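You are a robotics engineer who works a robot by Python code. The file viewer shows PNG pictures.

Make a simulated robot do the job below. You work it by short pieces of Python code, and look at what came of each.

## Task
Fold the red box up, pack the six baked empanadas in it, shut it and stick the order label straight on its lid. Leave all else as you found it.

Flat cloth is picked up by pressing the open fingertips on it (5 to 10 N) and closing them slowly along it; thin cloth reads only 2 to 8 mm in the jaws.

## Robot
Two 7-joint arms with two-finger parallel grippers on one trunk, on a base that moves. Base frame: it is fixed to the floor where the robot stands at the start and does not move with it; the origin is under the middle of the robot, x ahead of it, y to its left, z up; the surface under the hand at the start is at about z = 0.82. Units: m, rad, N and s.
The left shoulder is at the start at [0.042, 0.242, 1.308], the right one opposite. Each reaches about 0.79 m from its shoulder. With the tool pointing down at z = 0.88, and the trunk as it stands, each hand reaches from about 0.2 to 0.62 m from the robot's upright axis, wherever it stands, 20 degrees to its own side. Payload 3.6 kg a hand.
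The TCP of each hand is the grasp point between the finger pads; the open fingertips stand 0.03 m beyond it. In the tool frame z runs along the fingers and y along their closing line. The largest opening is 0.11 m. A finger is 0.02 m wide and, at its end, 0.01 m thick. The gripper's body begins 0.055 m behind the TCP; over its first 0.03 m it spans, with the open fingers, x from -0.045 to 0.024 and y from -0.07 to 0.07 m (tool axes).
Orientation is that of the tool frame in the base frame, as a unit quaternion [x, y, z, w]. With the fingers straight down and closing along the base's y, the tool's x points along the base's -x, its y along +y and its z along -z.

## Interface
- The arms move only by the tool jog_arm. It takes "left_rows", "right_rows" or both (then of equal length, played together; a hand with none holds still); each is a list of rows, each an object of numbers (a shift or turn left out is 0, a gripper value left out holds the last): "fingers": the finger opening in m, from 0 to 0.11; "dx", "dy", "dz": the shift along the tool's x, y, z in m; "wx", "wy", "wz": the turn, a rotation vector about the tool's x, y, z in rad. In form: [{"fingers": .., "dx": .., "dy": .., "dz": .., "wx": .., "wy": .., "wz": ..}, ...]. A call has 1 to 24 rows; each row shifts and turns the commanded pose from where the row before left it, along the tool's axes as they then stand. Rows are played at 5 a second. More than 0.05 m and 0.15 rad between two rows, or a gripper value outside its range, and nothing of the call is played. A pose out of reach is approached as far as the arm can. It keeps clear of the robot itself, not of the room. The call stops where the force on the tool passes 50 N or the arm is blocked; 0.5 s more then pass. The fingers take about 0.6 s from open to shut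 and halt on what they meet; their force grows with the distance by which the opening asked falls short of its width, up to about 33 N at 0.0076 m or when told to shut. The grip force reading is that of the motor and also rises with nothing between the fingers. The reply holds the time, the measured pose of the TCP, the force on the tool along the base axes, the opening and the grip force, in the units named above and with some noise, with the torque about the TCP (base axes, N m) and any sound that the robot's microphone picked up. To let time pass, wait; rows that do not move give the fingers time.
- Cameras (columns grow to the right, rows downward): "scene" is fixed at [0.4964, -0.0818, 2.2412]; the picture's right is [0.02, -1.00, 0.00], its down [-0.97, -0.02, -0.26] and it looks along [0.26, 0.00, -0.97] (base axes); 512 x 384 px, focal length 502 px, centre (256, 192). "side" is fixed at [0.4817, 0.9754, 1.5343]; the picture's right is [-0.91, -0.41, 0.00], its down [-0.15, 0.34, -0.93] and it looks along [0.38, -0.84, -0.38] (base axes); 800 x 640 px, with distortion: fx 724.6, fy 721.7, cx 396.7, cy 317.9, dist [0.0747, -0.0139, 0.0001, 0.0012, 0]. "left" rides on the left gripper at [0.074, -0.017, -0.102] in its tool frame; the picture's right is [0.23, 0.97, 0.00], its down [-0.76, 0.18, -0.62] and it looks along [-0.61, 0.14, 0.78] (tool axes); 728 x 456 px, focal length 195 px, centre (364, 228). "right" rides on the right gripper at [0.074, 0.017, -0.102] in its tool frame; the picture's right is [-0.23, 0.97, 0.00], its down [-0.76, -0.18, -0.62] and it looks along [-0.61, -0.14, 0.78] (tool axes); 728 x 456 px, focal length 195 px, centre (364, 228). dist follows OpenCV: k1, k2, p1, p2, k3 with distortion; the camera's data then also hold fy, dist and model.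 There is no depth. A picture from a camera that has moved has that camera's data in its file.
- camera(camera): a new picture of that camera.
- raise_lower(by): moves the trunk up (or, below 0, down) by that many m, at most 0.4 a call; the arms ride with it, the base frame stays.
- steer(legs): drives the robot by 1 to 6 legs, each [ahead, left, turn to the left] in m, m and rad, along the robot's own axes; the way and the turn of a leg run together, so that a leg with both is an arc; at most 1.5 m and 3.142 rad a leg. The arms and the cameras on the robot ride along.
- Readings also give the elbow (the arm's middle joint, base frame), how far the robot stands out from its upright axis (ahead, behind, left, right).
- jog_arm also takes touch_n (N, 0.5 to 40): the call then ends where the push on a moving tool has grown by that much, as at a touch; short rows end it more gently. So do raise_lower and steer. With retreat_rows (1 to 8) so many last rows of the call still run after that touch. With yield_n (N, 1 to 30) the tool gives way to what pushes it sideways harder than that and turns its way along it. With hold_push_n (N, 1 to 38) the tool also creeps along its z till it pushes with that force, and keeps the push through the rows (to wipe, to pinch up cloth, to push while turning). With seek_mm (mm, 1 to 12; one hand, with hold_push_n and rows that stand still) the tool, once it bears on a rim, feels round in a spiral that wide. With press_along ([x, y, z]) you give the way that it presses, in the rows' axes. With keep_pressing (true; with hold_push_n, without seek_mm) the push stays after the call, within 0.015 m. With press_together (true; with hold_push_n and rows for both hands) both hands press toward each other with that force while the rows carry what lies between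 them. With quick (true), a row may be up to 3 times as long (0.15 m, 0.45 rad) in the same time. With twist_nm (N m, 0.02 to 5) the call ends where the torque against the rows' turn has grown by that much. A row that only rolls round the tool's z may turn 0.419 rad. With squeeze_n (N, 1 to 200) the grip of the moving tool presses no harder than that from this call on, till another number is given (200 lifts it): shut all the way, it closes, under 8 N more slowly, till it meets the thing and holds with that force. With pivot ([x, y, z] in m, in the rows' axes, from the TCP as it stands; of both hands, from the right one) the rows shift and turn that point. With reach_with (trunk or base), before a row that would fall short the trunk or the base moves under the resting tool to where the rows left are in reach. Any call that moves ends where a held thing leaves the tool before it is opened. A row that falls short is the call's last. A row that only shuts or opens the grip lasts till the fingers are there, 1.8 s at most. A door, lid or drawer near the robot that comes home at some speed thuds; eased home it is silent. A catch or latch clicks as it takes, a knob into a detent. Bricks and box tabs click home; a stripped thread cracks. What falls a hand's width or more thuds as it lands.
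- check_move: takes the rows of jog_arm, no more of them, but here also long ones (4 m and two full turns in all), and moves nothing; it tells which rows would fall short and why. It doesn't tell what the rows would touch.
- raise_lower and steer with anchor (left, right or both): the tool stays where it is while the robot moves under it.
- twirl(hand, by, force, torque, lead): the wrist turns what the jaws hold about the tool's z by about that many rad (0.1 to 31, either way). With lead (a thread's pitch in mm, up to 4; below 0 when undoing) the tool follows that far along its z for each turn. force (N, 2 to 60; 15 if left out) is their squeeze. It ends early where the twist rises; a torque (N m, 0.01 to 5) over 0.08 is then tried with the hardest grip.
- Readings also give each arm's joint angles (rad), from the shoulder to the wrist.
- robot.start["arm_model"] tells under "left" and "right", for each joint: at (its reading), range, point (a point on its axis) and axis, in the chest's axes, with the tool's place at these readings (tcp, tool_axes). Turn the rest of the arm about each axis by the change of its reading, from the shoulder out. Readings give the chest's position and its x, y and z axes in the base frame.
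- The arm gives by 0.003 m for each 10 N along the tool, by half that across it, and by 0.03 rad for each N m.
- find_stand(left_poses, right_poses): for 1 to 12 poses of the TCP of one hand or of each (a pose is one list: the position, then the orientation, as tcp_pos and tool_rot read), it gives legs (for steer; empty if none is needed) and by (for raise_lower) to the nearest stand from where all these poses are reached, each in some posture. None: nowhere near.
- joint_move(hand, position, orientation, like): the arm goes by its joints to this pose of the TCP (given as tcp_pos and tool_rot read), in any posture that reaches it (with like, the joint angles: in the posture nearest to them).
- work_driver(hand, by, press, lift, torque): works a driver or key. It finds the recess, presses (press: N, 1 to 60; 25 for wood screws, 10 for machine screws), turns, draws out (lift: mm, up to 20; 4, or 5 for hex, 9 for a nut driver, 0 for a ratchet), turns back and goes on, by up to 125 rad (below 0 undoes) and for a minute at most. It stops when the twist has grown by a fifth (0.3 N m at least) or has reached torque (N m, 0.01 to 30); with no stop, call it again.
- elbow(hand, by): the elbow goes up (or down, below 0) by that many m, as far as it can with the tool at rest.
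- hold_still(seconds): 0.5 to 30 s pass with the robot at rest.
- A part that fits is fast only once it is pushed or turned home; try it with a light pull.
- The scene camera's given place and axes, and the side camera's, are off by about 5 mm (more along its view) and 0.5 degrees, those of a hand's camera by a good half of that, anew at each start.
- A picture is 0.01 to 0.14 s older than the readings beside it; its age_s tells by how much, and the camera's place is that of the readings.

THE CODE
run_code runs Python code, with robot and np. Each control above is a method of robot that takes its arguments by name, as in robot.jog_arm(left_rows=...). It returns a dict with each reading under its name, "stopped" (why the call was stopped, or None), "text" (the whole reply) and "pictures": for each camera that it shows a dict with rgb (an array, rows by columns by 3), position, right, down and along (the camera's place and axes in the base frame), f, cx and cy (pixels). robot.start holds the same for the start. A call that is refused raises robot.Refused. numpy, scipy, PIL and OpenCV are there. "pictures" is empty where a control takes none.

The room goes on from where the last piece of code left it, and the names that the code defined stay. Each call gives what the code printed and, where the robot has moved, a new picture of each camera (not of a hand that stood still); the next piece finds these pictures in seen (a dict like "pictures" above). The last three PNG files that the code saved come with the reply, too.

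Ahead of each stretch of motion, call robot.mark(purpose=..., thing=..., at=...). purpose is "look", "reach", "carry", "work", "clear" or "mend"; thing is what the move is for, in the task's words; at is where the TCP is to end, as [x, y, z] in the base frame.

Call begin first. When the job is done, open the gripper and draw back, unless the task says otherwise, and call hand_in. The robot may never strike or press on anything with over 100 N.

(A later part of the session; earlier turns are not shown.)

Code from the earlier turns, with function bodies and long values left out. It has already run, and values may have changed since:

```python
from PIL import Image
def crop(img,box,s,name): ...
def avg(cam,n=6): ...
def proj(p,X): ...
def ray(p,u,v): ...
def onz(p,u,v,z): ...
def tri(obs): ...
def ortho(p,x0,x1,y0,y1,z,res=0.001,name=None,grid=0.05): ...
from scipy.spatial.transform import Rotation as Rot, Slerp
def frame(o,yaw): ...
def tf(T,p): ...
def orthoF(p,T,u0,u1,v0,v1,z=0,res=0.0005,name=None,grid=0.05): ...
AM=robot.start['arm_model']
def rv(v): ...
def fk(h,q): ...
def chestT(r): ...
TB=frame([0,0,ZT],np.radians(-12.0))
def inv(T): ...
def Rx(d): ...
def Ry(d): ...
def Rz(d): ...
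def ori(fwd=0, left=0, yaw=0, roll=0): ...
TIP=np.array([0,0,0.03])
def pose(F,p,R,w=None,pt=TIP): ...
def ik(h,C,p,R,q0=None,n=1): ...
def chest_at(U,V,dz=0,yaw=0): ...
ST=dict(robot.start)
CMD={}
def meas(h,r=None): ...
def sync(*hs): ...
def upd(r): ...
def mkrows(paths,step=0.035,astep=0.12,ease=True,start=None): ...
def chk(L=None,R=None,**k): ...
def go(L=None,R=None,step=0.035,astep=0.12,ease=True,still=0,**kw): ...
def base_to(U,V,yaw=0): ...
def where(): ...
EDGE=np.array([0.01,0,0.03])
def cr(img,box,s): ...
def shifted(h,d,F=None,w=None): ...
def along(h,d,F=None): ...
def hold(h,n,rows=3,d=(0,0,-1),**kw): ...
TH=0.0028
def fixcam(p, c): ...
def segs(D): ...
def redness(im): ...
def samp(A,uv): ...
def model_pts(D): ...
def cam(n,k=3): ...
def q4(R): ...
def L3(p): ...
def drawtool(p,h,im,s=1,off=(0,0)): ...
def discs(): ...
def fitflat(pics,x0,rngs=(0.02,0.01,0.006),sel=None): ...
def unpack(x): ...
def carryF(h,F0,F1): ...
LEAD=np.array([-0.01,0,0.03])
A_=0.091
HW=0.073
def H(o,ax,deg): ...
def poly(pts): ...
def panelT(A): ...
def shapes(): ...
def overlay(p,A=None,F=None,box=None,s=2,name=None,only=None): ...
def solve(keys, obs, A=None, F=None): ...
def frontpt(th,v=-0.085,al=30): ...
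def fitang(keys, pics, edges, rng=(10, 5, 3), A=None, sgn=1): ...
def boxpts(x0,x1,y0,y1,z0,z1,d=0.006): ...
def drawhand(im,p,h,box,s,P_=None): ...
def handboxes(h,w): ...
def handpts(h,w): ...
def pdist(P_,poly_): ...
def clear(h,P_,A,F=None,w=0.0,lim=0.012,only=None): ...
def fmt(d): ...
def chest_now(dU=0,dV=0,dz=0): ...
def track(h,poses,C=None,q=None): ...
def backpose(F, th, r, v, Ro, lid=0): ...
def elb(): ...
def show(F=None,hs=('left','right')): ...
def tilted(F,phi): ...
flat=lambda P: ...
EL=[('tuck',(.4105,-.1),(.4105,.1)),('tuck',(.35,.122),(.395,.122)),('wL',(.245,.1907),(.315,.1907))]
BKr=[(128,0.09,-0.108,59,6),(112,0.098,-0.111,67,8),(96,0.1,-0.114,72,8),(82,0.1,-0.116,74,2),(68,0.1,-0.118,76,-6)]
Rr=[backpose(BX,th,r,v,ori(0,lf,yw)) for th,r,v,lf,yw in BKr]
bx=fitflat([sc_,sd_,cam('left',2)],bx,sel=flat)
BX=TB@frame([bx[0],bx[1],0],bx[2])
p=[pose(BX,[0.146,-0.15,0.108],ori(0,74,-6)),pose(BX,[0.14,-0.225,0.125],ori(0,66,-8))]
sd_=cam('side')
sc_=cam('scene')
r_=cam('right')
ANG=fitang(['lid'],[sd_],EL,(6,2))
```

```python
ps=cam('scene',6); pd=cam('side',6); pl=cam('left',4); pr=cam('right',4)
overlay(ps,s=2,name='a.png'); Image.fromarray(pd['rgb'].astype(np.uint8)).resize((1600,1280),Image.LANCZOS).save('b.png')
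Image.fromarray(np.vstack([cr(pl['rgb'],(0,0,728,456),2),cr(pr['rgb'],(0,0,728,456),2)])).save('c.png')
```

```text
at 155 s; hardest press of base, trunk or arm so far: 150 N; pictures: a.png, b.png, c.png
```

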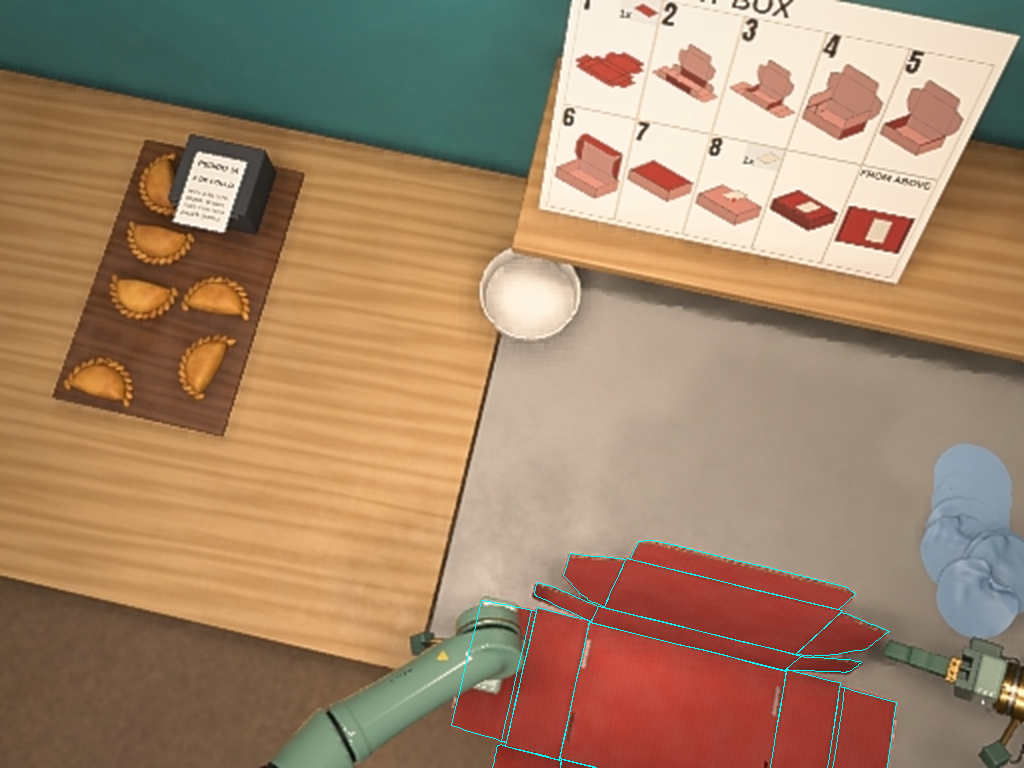

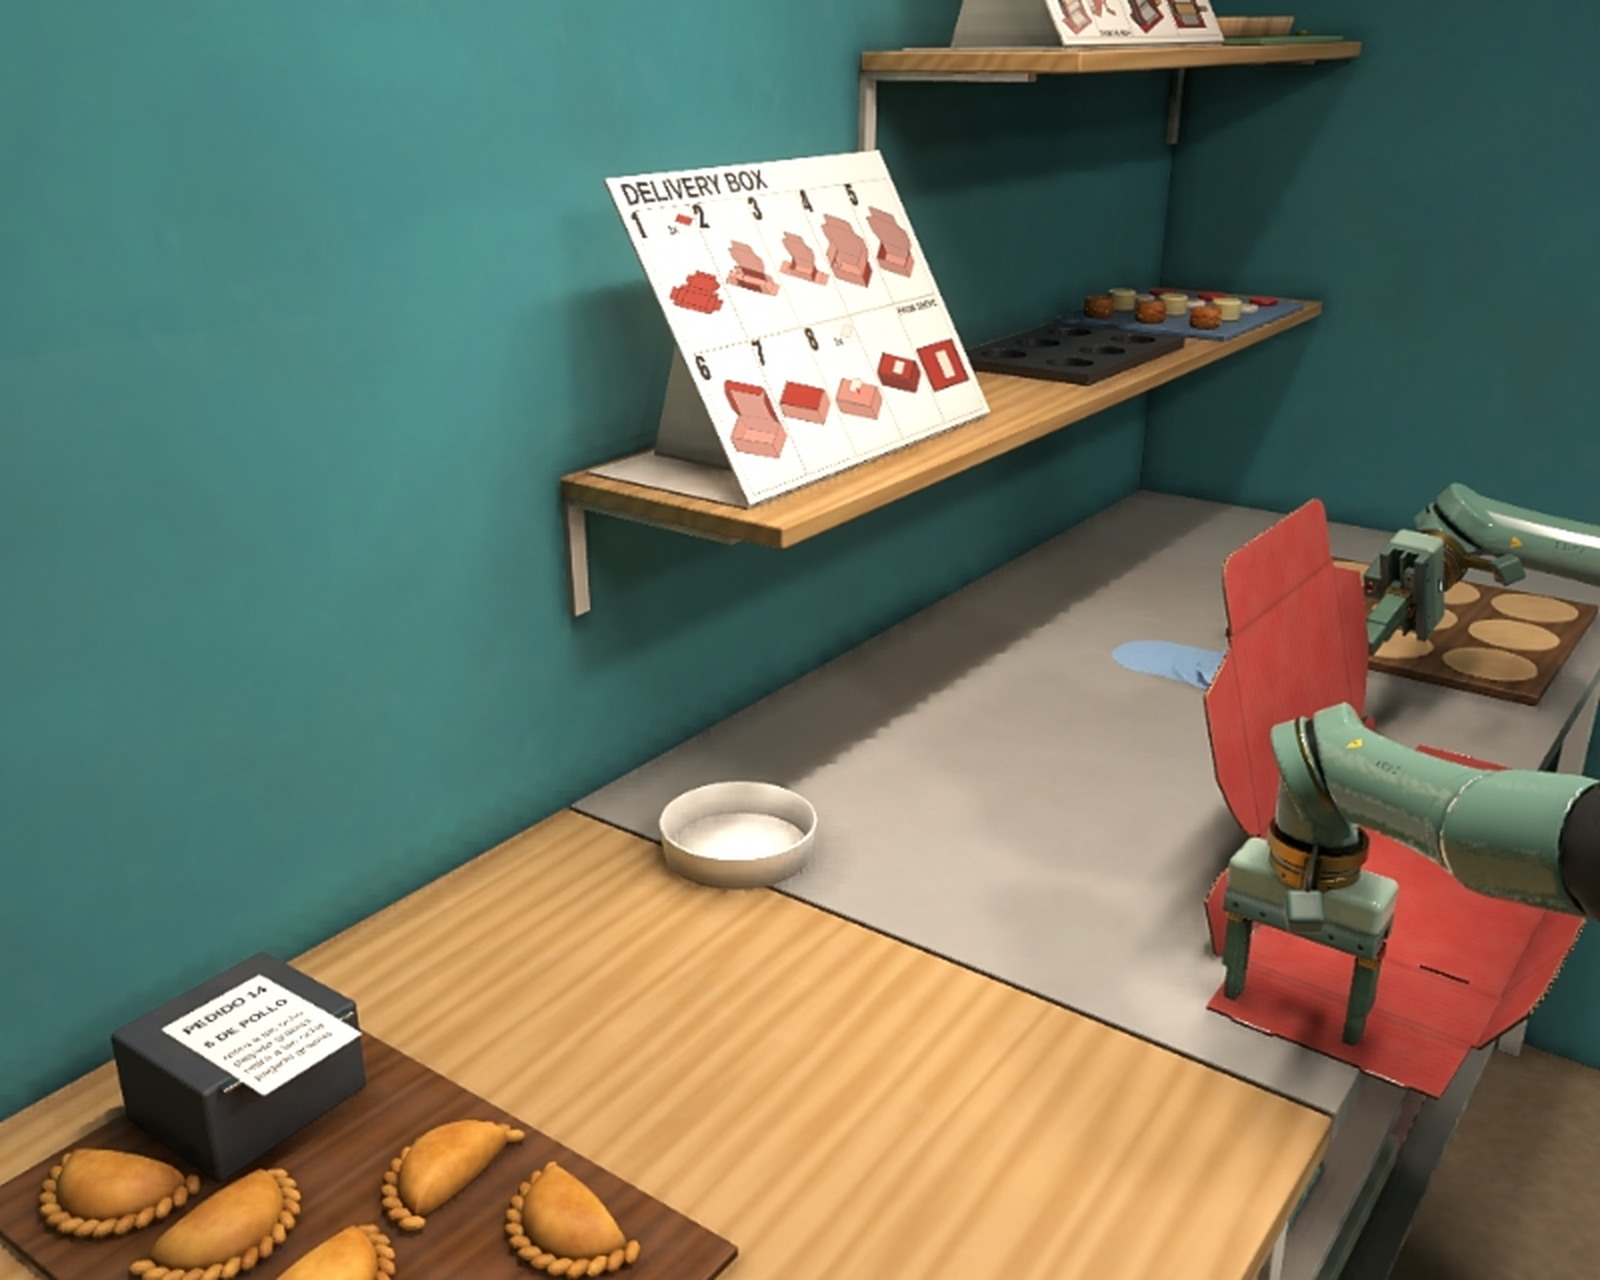

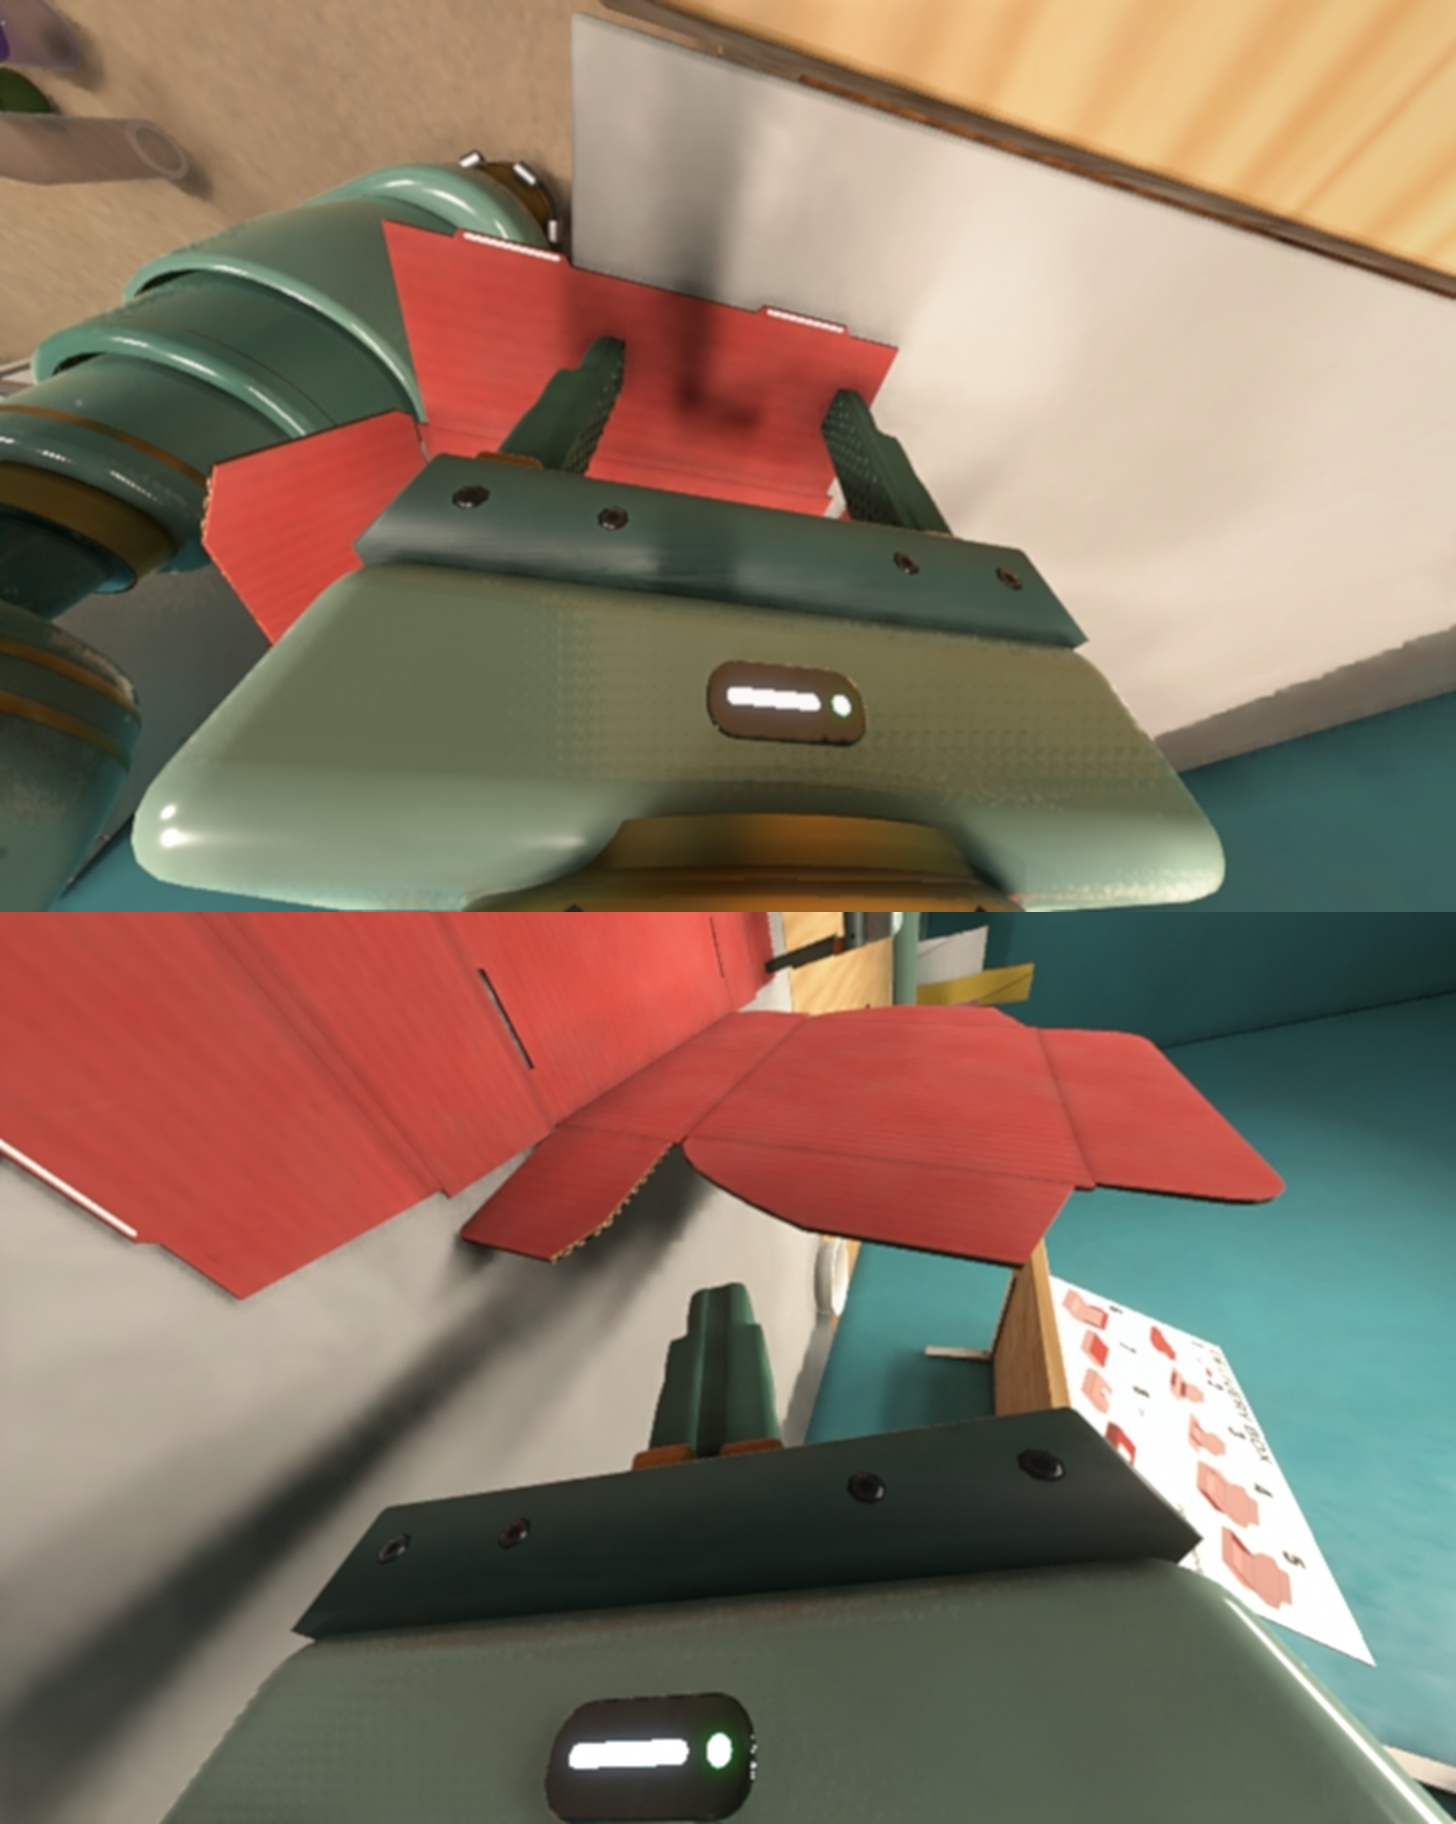

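```python
def fwall(th,w,v=-0.035,z=None,roll=90,r=0.058):
    t=np.radians(th); sg=1 if roll>0 else -1
    if th<=90: p=[-A_-HW*np.cos(t)-TH*np.sin(t),v,0.046+0.014*np.clip((th-60)/30,0,1)]
    else: p=[-A_-r*np.cos(t)-TH*np.sin(t),v,TH+r*np.sin(t)-TH*np.cos(t)]
    if z is not None: p[2]=z
    return pose(BX,p,ori(0,0,0,roll),w,[0,sg*w/2,0.03])
def dense(h,P,n=4):
    out=[]; p0,R0=CMD[h]; w0=ST[h+'_width']
    for x in P:
        w1=w0 if x[2] is None else x[2]; dv=Rot.from_matrix(R0.T@x[1]).as_rotvec()
        for s in np.linspace(0,1,n+1)[1:]: out.append((p0+(x[0]-p0)*s,R0@rv(dv*s),w0+(w1-w0)*s))
        p0,R0,w0=x[0],x[1],w1
    return out
def plan(h,P,As=None,n=4,F=None,lim=0.012):
    F=BX if F is None else F; D_=dense(h,P,n); tr=track(h,D_); Ci=inv(chestT(ST))
    for i,x in enumerate(P):
        A=ANG if As is None or As[i] is None else As[i]; c={}
        for j in range(i*n,(i+1)*n):
            if As is not None and As[i] is not None and j<(i+1)*n-1: continue
            for k,d in clear(h,D_[j],A,F,lim=lim).items(): c[k]=min(d,c.get(k,9))
        e=max(t[0] for t in tr[i*n:(i+1)*n]); _,q,el=tr[(i+1)*n-1]
        print(i,'tip',np.round(tf(inv(F),x[0]+x[1]@TIP),3),'e %.4f'%e,np.round(q,2),'elb',np.round(tf(Ci,tf(TB,el)),2),{k:round(d*1000) for k,d in c.items()})
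PR=[pose(BX,[0.105,-0.25,0.145],ori(0,55,-8,15),0.0),pose(BX,[0.0,-0.19,0.14],ori(0,30,0,50),0.03),pose(BX,[-0.09,-0.07,0.105],ori(0,6,0,84),0.06),fwall(50,0.06,z=0.075),fwall(52,0.06,z=0.048)]
PP=[fwall(t,0.06) for t in (62,76,90,102,114,125,134)]
PB=[fwall(120,0.07),fwall(105,0.09),fwall(90,0.108,z=0.056),fwall(90,0.108,z=0.008)]
plan('right',PR+PP+PB,[None]*5+[{**ANG,'f':t} for t in (62,76,90,102,114,125,134,120,105,90,90)])
print(np.round(AM['right']['range'],2))
chk(R=PR+PP+PB)
```

```text
0 tip [ 0.105 -0.25   0.145] e 0.0000 [ 0.8   0.68 -0.39  1.33  2.25 -1.78  0.67] elb [ 0.22 -0.43 -0.15] {}
1 tip [-0.   -0.19  0.14] e 0.0000 [ 0.79  0.74 -0.58  1.92  2.06 -1.99  0.62] elb [ 0.21 -0.44 -0.15] {}
2 tip [-0.09  -0.07   0.105] e 0.0000 [ 1.05  0.4  -1.16  2.09  1.98 -2.34  0.89] elb [ 0.28 -0.34 -0.14] {}
3 tip [-0.11  -0.035  0.075] e 0.0000 [ 1.06  0.25 -1.3   1.99  1.94 -2.4   0.93] elb [ 0.29 -0.29 -0.14] {}
4 tip [-0.108 -0.035  0.048] e 0.0000 [ 0.97  0.25 -1.28  1.95  1.83 -2.38  0.84] elb [ 0.28 -0.29 -0.17] {'fin:f': 8}
5 tip [-0.098 -0.035  0.047] e 0.0000 [ 0.96  0.24 -1.26  1.92  1.82 -2.38  0.8 ] elb [ 0.28 -0.29 -0.17] {'fin:f': 0}
6 tip [-0.081 -0.035  0.053] e 0.0000 [ 0.99  0.23 -1.23  1.87  1.83 -2.38  0.76] elb [ 0.28 -0.29 -0.16] {'fin:f': 0}
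7 tip [-0.064 -0.035  0.06 ] e 0.0001 [ 1.01  0.22 -1.2   1.82  1.85 -2.39  0.72] elb [ 0.29 -0.28 -0.16] {'fin:f': 0}
8 tip [-0.052 -0.035  0.06 ] e 0.0000 [ 1.01  0.21 -1.18  1.77  1.84 -2.39  0.68] elb [ 0.29 -0.28 -0.16] {'fin:f': 0}
9 tip [-0.04  -0.035  0.057] e 0.0001 [ 1.    0.2  -1.16  1.73  1.81 -2.38  0.63] elb [ 0.29 -0.28 -0.16] {'fin:f': 0}
10 tip [-0.03  -0.035  0.052] e 0.0001 [ 0.99  0.18 -1.14  1.68  1.78 -2.37  0.57] elb [ 0.29 -0.27 -0.16] {'fin:f': 0}
11 tip [-0.023 -0.035  0.046] e 0.0000 [ 0.98  0.17 -1.12  1.64  1.74 -2.35  0.53] elb [ 0.29 -0.27 -0.16] {'fin:f': 0}
12 tip [-0.029 -0.035  0.054] e 0.0000 [ 1.    0.18 -1.14  1.68  1.79 -2.37  0.58] elb [ 0.29 -0.27 -0.16] {'fin:f': 0}
13 tip [-0.034 -0.035  0.06 ] e 0.0000 [ 1.01  0.19 -1.15  1.71  1.81 -2.38  0.61] elb [ 0.29 -0.27 -0.16] {'fin:f': 0}
14 tip [-0.04  -0.035  0.056] e 0.0000 [ 1.    0.2  -1.16  1.72  1.81 -2.38  0.62] elb [ 0.29 -0.28 -0.16] {'fin:f': 0}
15 tip [-0.04  -0.035  0.008] e 0.0000 [ 0.87  0.17 -1.12  1.65  1.59 -2.28  0.46] elb [ 0.27 -0.27 -0.19] {'fin:table': 8, 'fin:base': 5, 'fin:f': 0}
[[-1.15  2.97]
 [-0.4   2.57]
 [-2.57  2.57]
 [ 0.03  2.51]
 [-2.86  2.86]
 [-2.86  2.86]
 [-3.    3.  ]]
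check: every row is in reach
at 155 s; hardest press of base, trunk or arm so far: 150 N; pictures: scene, side
```

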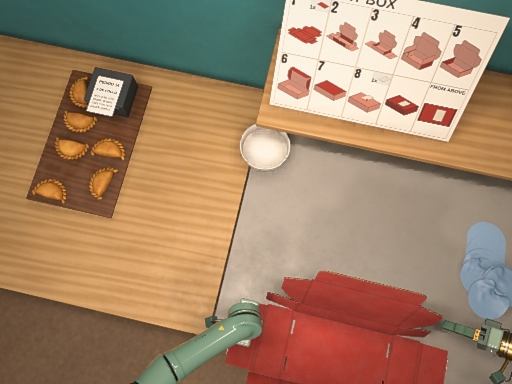

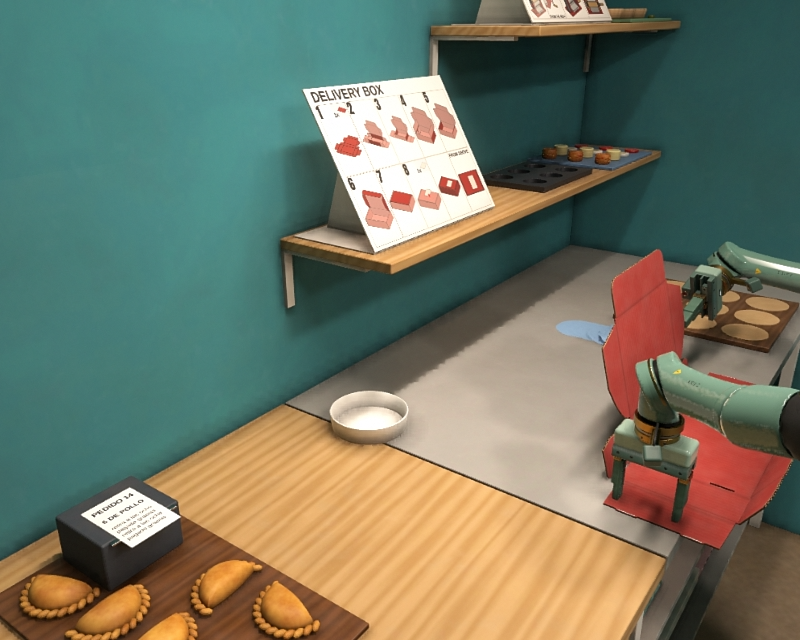

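```python
PR=[pose(BX,[0.105,-0.25,0.145],ori(0,55,-8,15),0.0),pose(BX,[0.0,-0.19,0.14],ori(0,30,0,50),0.03),pose(BX,[-0.09,-0.07,0.105],ori(0,6,0,84),0.06),fwall(46,0.06,z=0.078),fwall(46,0.06,z=0.048)]
robot.mark(purpose='reach',thing='front wall of the red box',at=[float(x) for x in PR[-1][0]])
r=go(R=PR,step=0.035,astep=0.13); show(BX)
pr=cam('right',3); pl=cam('left',3)
Image.fromarray(np.vstack([overlay(pr,s=2),overlay(pl,s=2)])).save('c.png')
```

```text
left tip [0.0281 0.2607 0.003 ] z [ 0.  0. -1.] err [0. 0. 0.] 0.006 F [-0.6  3.1 34.4] T [ 0.02  0.35 -0.24] w 0.0805 g 0.1 q [ 1.26  0.85 -1.53  1.61  1.73 -1.56 -0.32] elb [ 0.24  0.46 -0.07]
right tip [-0.1133 -0.0351  0.0494] z [-0. -0. -1.] err [ 0.5 -0.1  1.4] 0.005 F [ 0.5 -0.5  0.2] T [-0.01 -0.02 -0.01] w 0.0599 g 0.0 q [ 0.96  0.24 -1.28  1.97  1.84 -2.4   0.87] elb [ 0.28 -0.29 -0.17]
t 159.4 stopped None []
at 159 s; hardest press of base, trunk or arm so far: 150 N; pictures: scene, right, side, c.png
```

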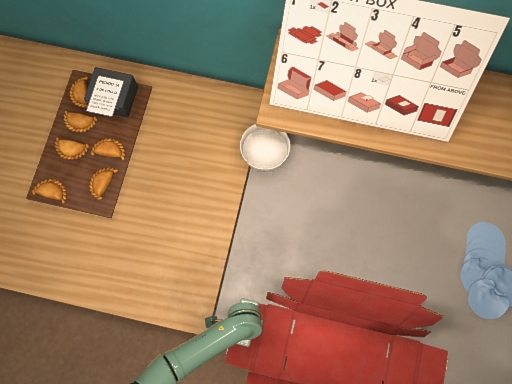

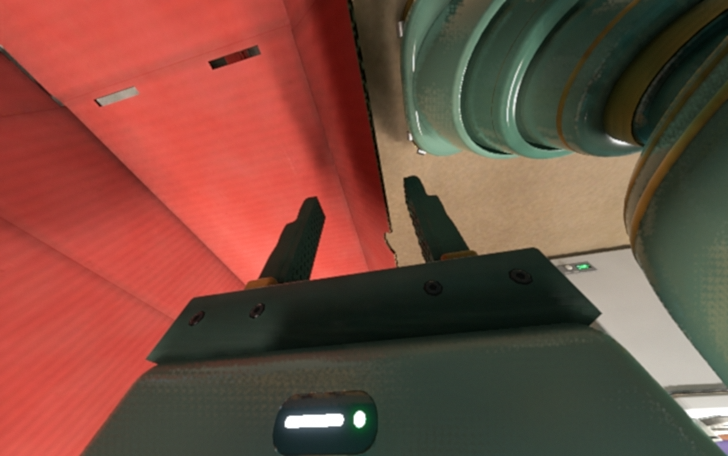

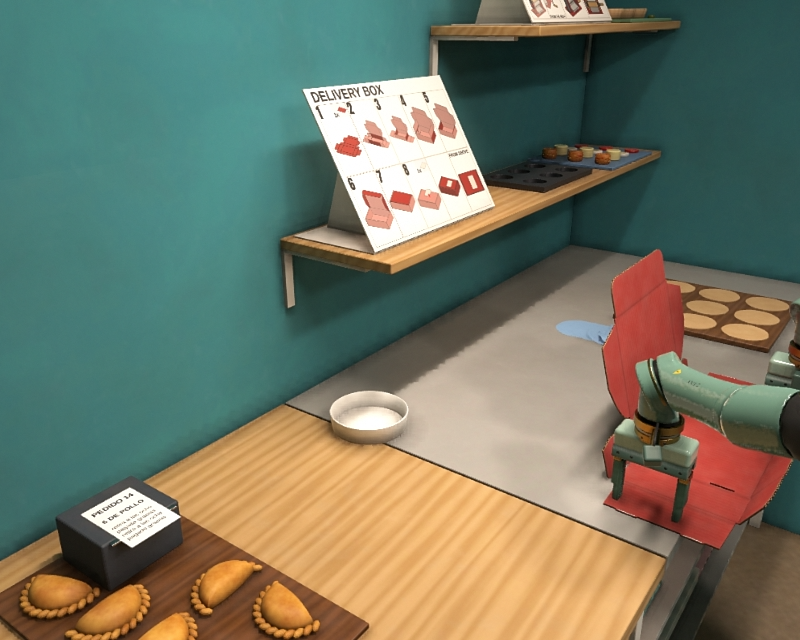

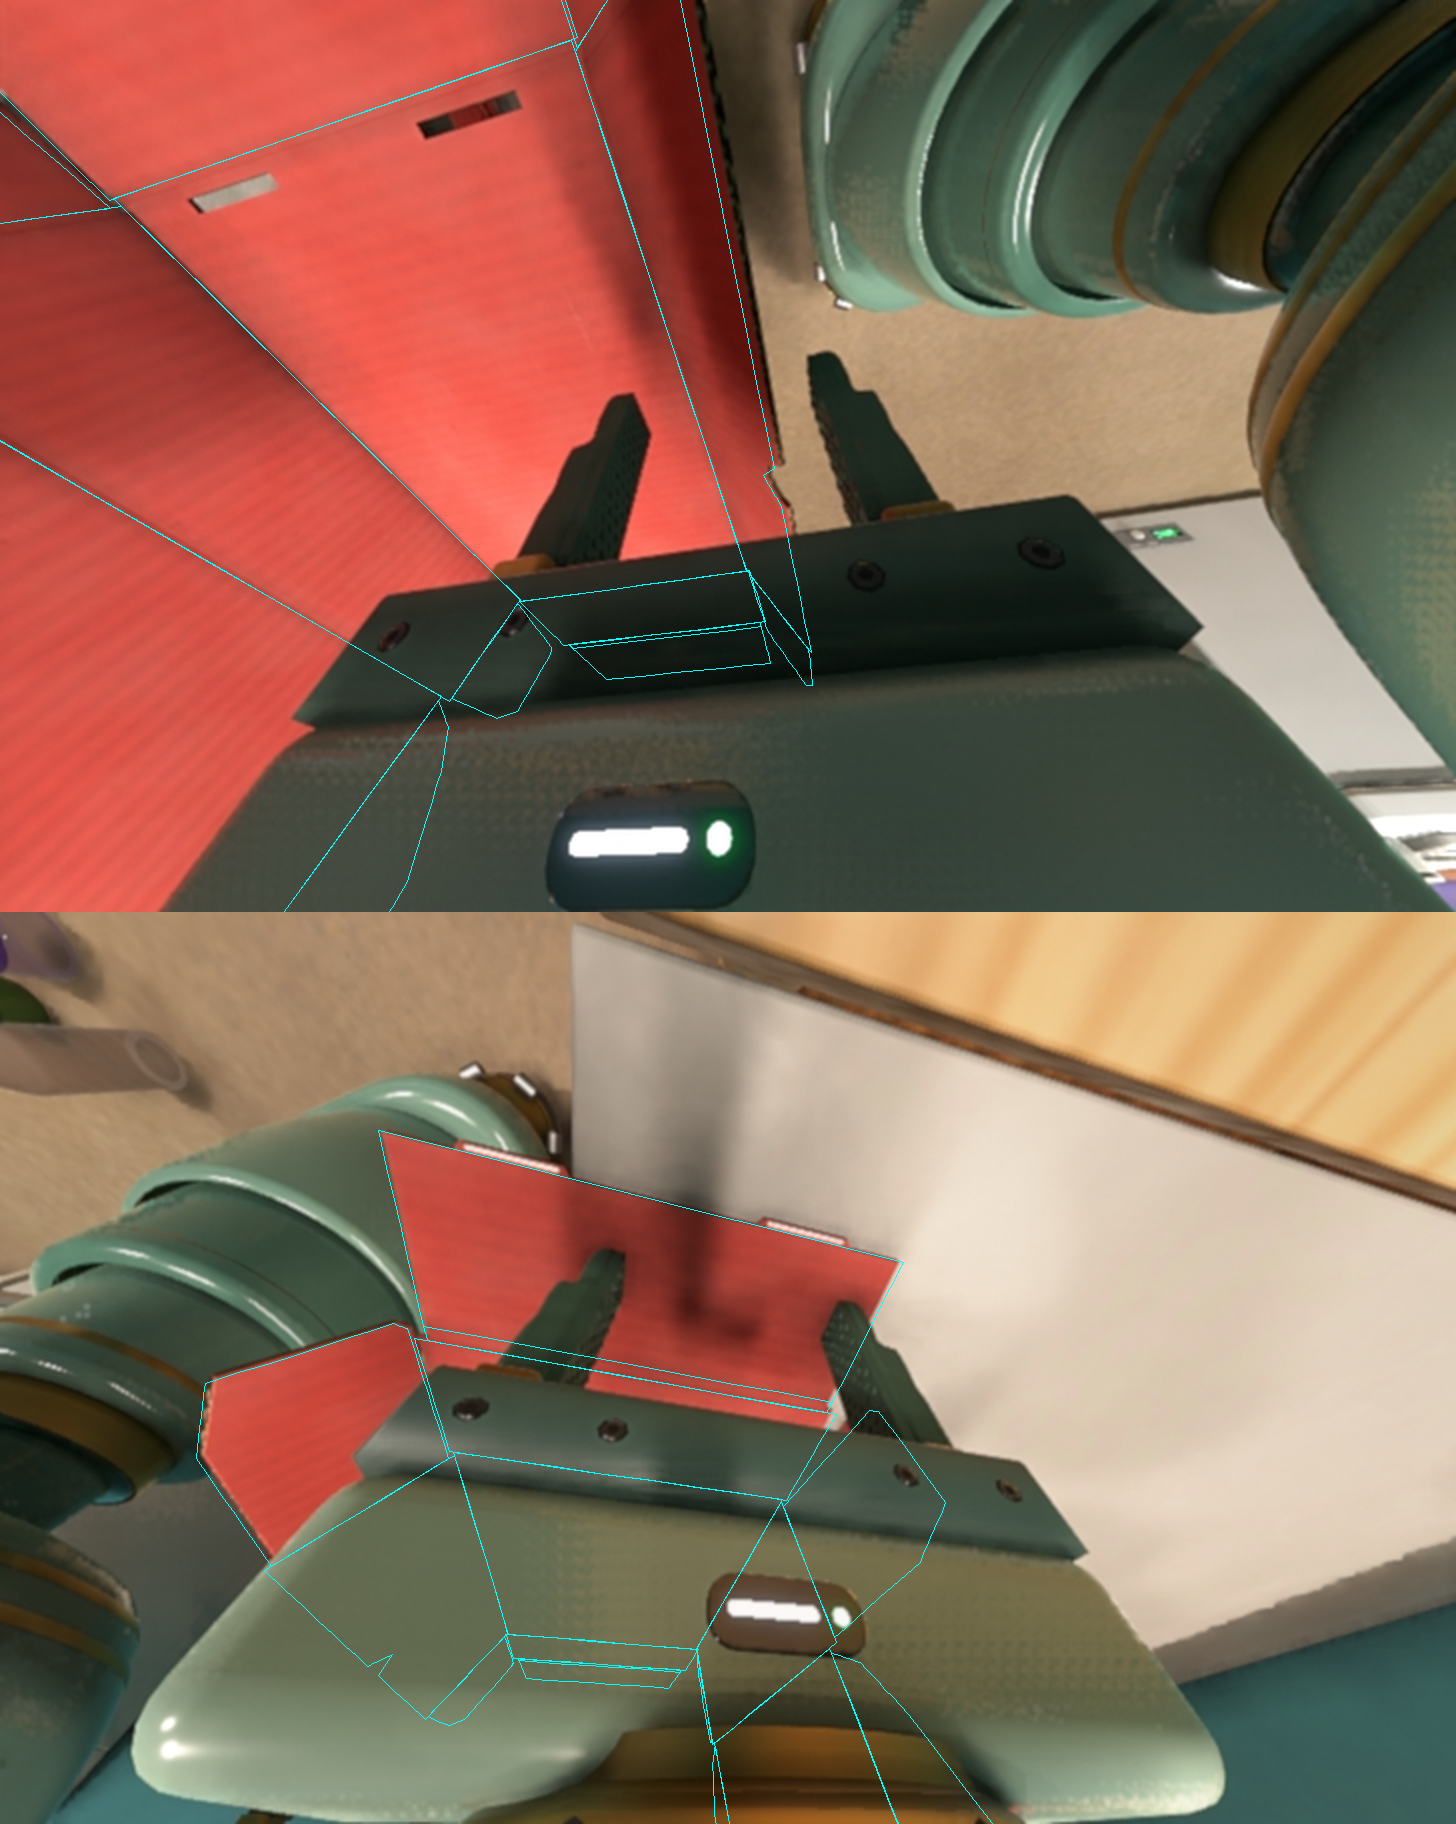

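```python
robot.mark(purpose='work',thing='front wall of the red box',at=[float(x) for x in PP[-1][0]])
r=go(R=PP,step=0.014); show(BX)
pr=cam('right',3); pl=cam('left',3)
Image.fromarray(np.vstack([overlay(pr,{**ANG,'f':134},s=2),overlay(pl,{**ANG,'f':134},s=2)])).save('c.png')
```

```text
left tip [0.0284 0.2605 0.003 ] z [ 0.  0. -1.] err [ 0.2 -0.2  0. ] 0.016 F [ 0.7  2.6 33.5] T [0.05 0.38 0.12] w 0.0805 g 0.1 q [ 1.26  0.85 -1.53  1.6   1.73 -1.56 -0.32] elb [ 0.24  0.46 -0.07]
right tip [-0.0229 -0.033   0.047 ] z [-0.01  0.   -1.  ] err [0.1 1.9 0.5] 0.011 F [-3.7 -0.8  1.8] T [-0.    0.18  0.03] w 0.0609 g 2.4 q [ 0.97  0.16 -1.1   1.64  1.75 -2.38  0.53] elb [ 0.29 -0.26 -0.17]
t 161.4 stopped None []
at 161 s; hardest press of base, trunk or arm so far: 150 N; pictures: scene, right, side, c.png
```

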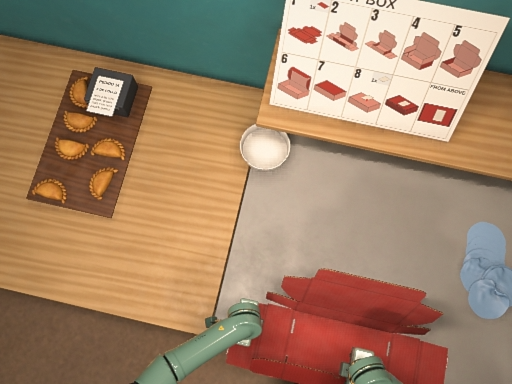

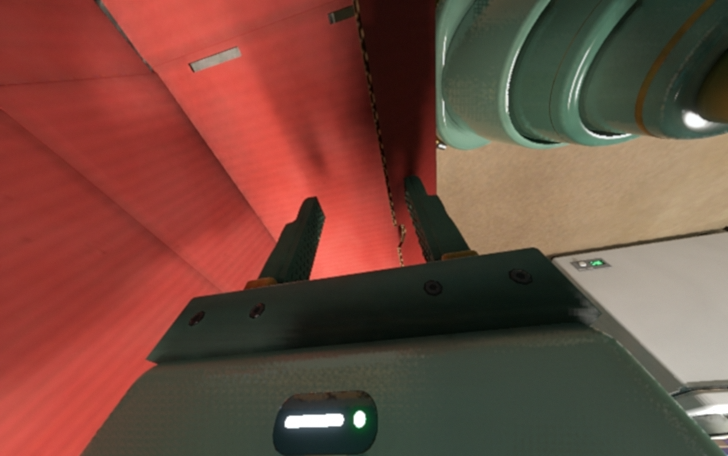

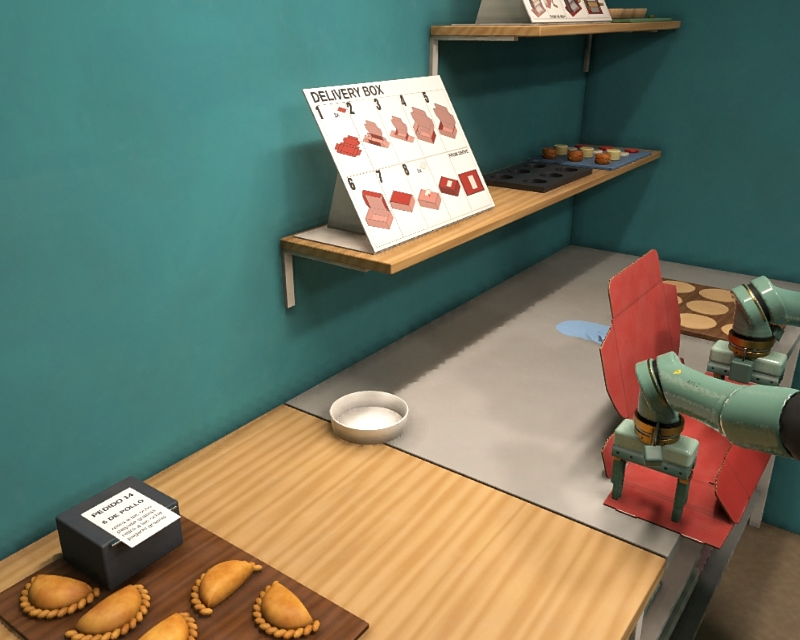

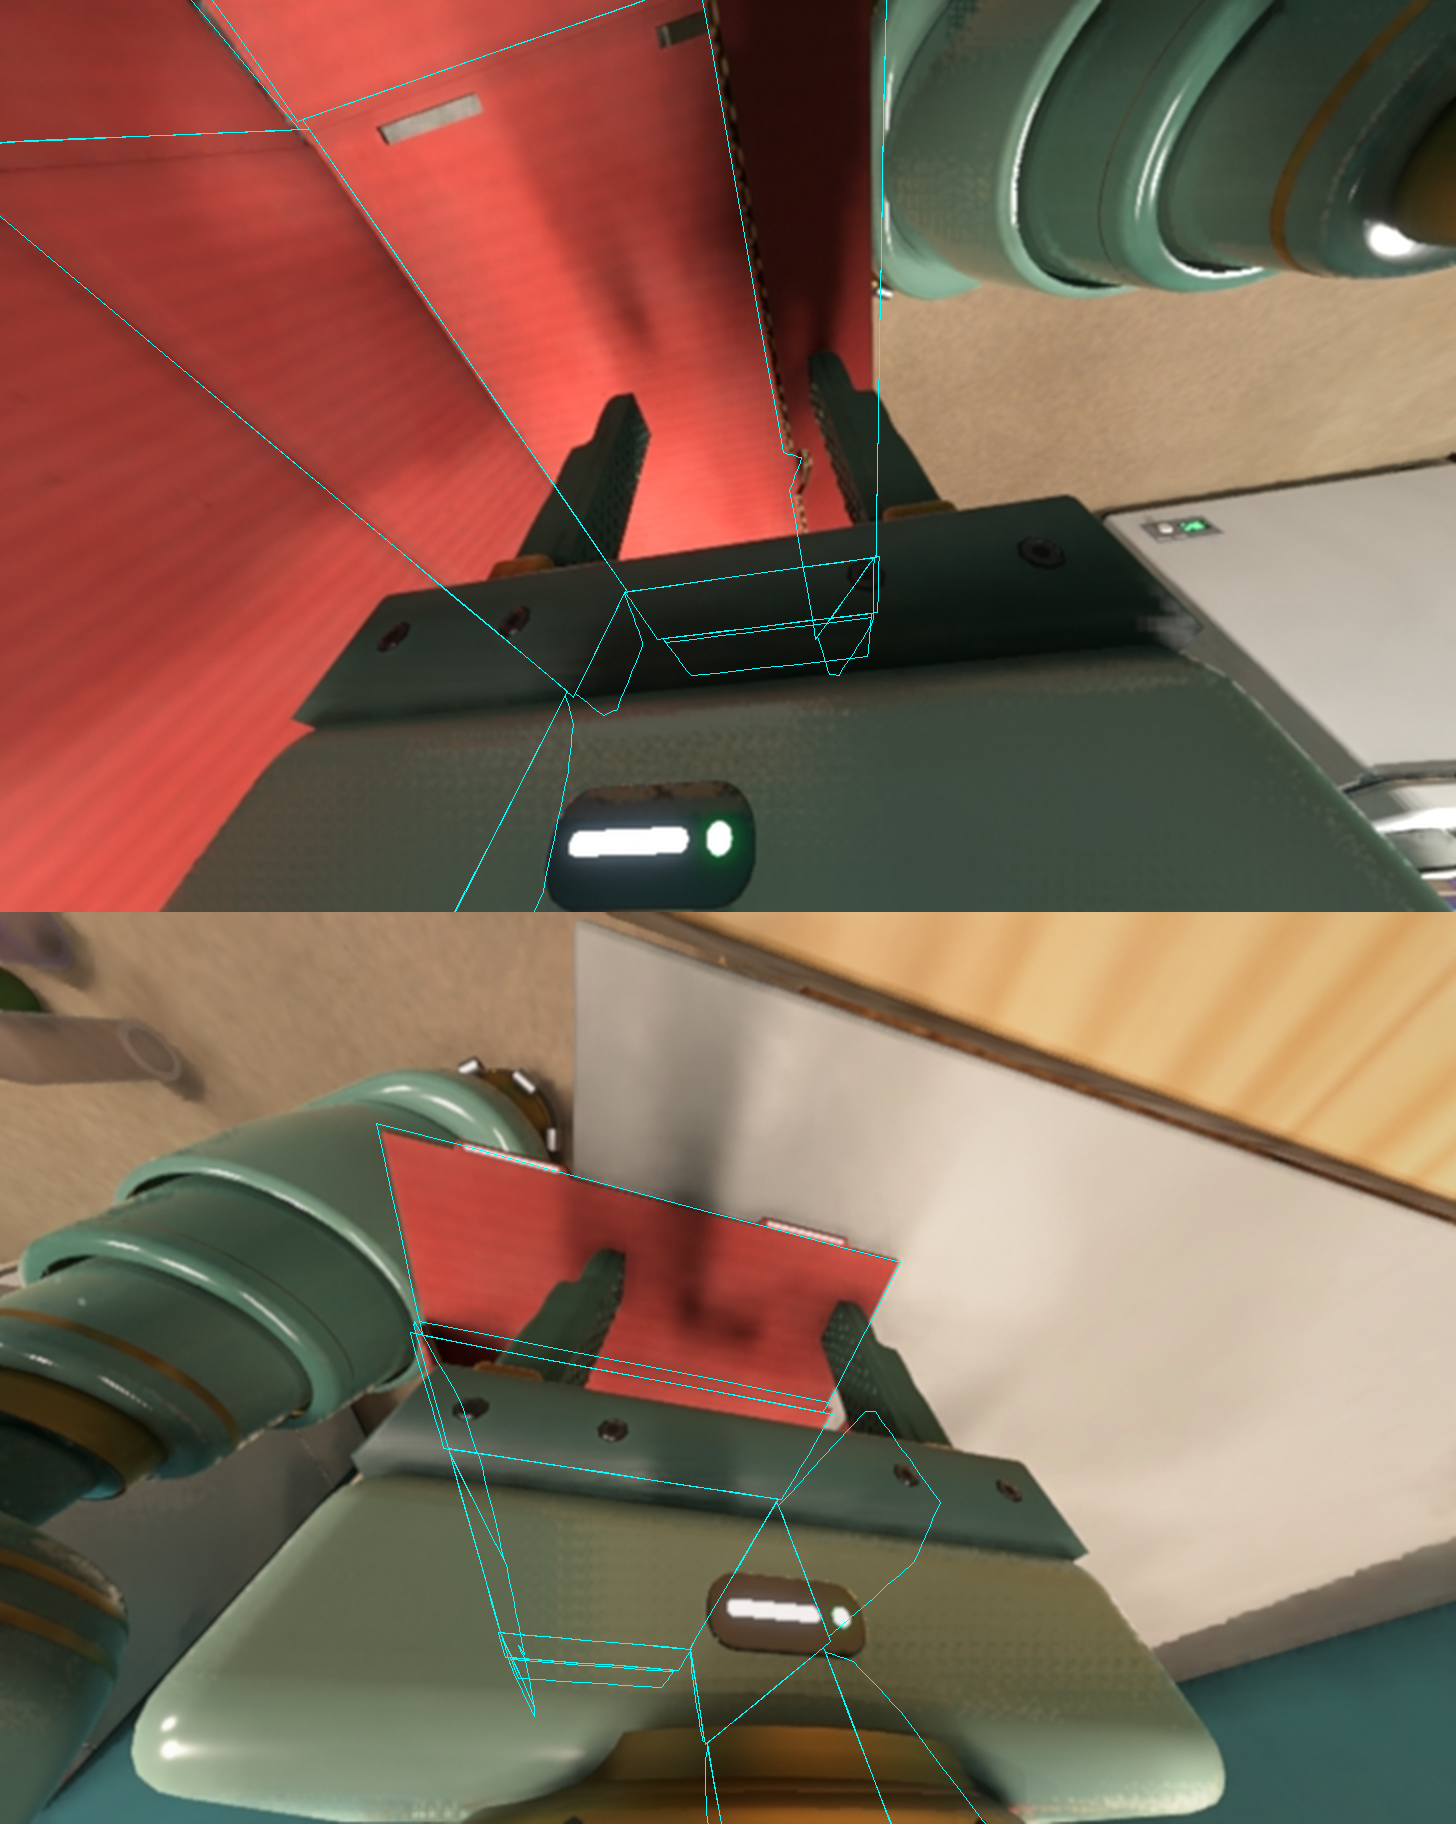

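```python
PB=[fwall(139,0.06),fwall(120,0.07),fwall(105,0.09),fwall(90,0.108,z=0.056),fwall(90,0.108,z=0.010)]
robot.mark(purpose='work',thing='front wall and floor of the red box',at=[float(x) for x in PB[-1][0]])
r=go(R=PB,step=0.016); show(BX)
pr=cam('right',3); pl=cam('left',3); ps=cam('scene',4)
Image.fromarray(np.vstack([overlay(pr,{**ANG,'f':90},s=2),overlay(pl,{**ANG,'f':90},s=2)])).save('c.png')
overlay(ps,{**ANG,'f':90},box=(200,240,480,384),s=5,name='a.png');
```

```text
left tip [0.0283 0.2604 0.003 ] z [ 0.  0. -1.] err [ 0.1 -0.2  0. ] 0.016 F [ 0.3  3.2 34. ] T [0.06 0.38 0.14] w 0.0805 g 0.1 q [ 1.26  0.85 -1.53  1.6   1.73 -1.56 -0.32] elb [ 0.24  0.46 -0.07]
right tip [-0.038  -0.0334  0.0112] z [-0.  0. -1.] err [1.8 1.5 1.2] 0.007 F [-1.2 -1.1  0.3] T [ 0.03 -0.    0.02] w 0.108 g 0.3 q [ 0.86  0.16 -1.1   1.64  1.6  -2.31  0.45] elb [ 0.27 -0.27 -0.19]
t 163.3 stopped None []
at 163 s; hardest press of base, trunk or arm so far: 150 N; pictures: scene, right, side, c.png, a.png
```

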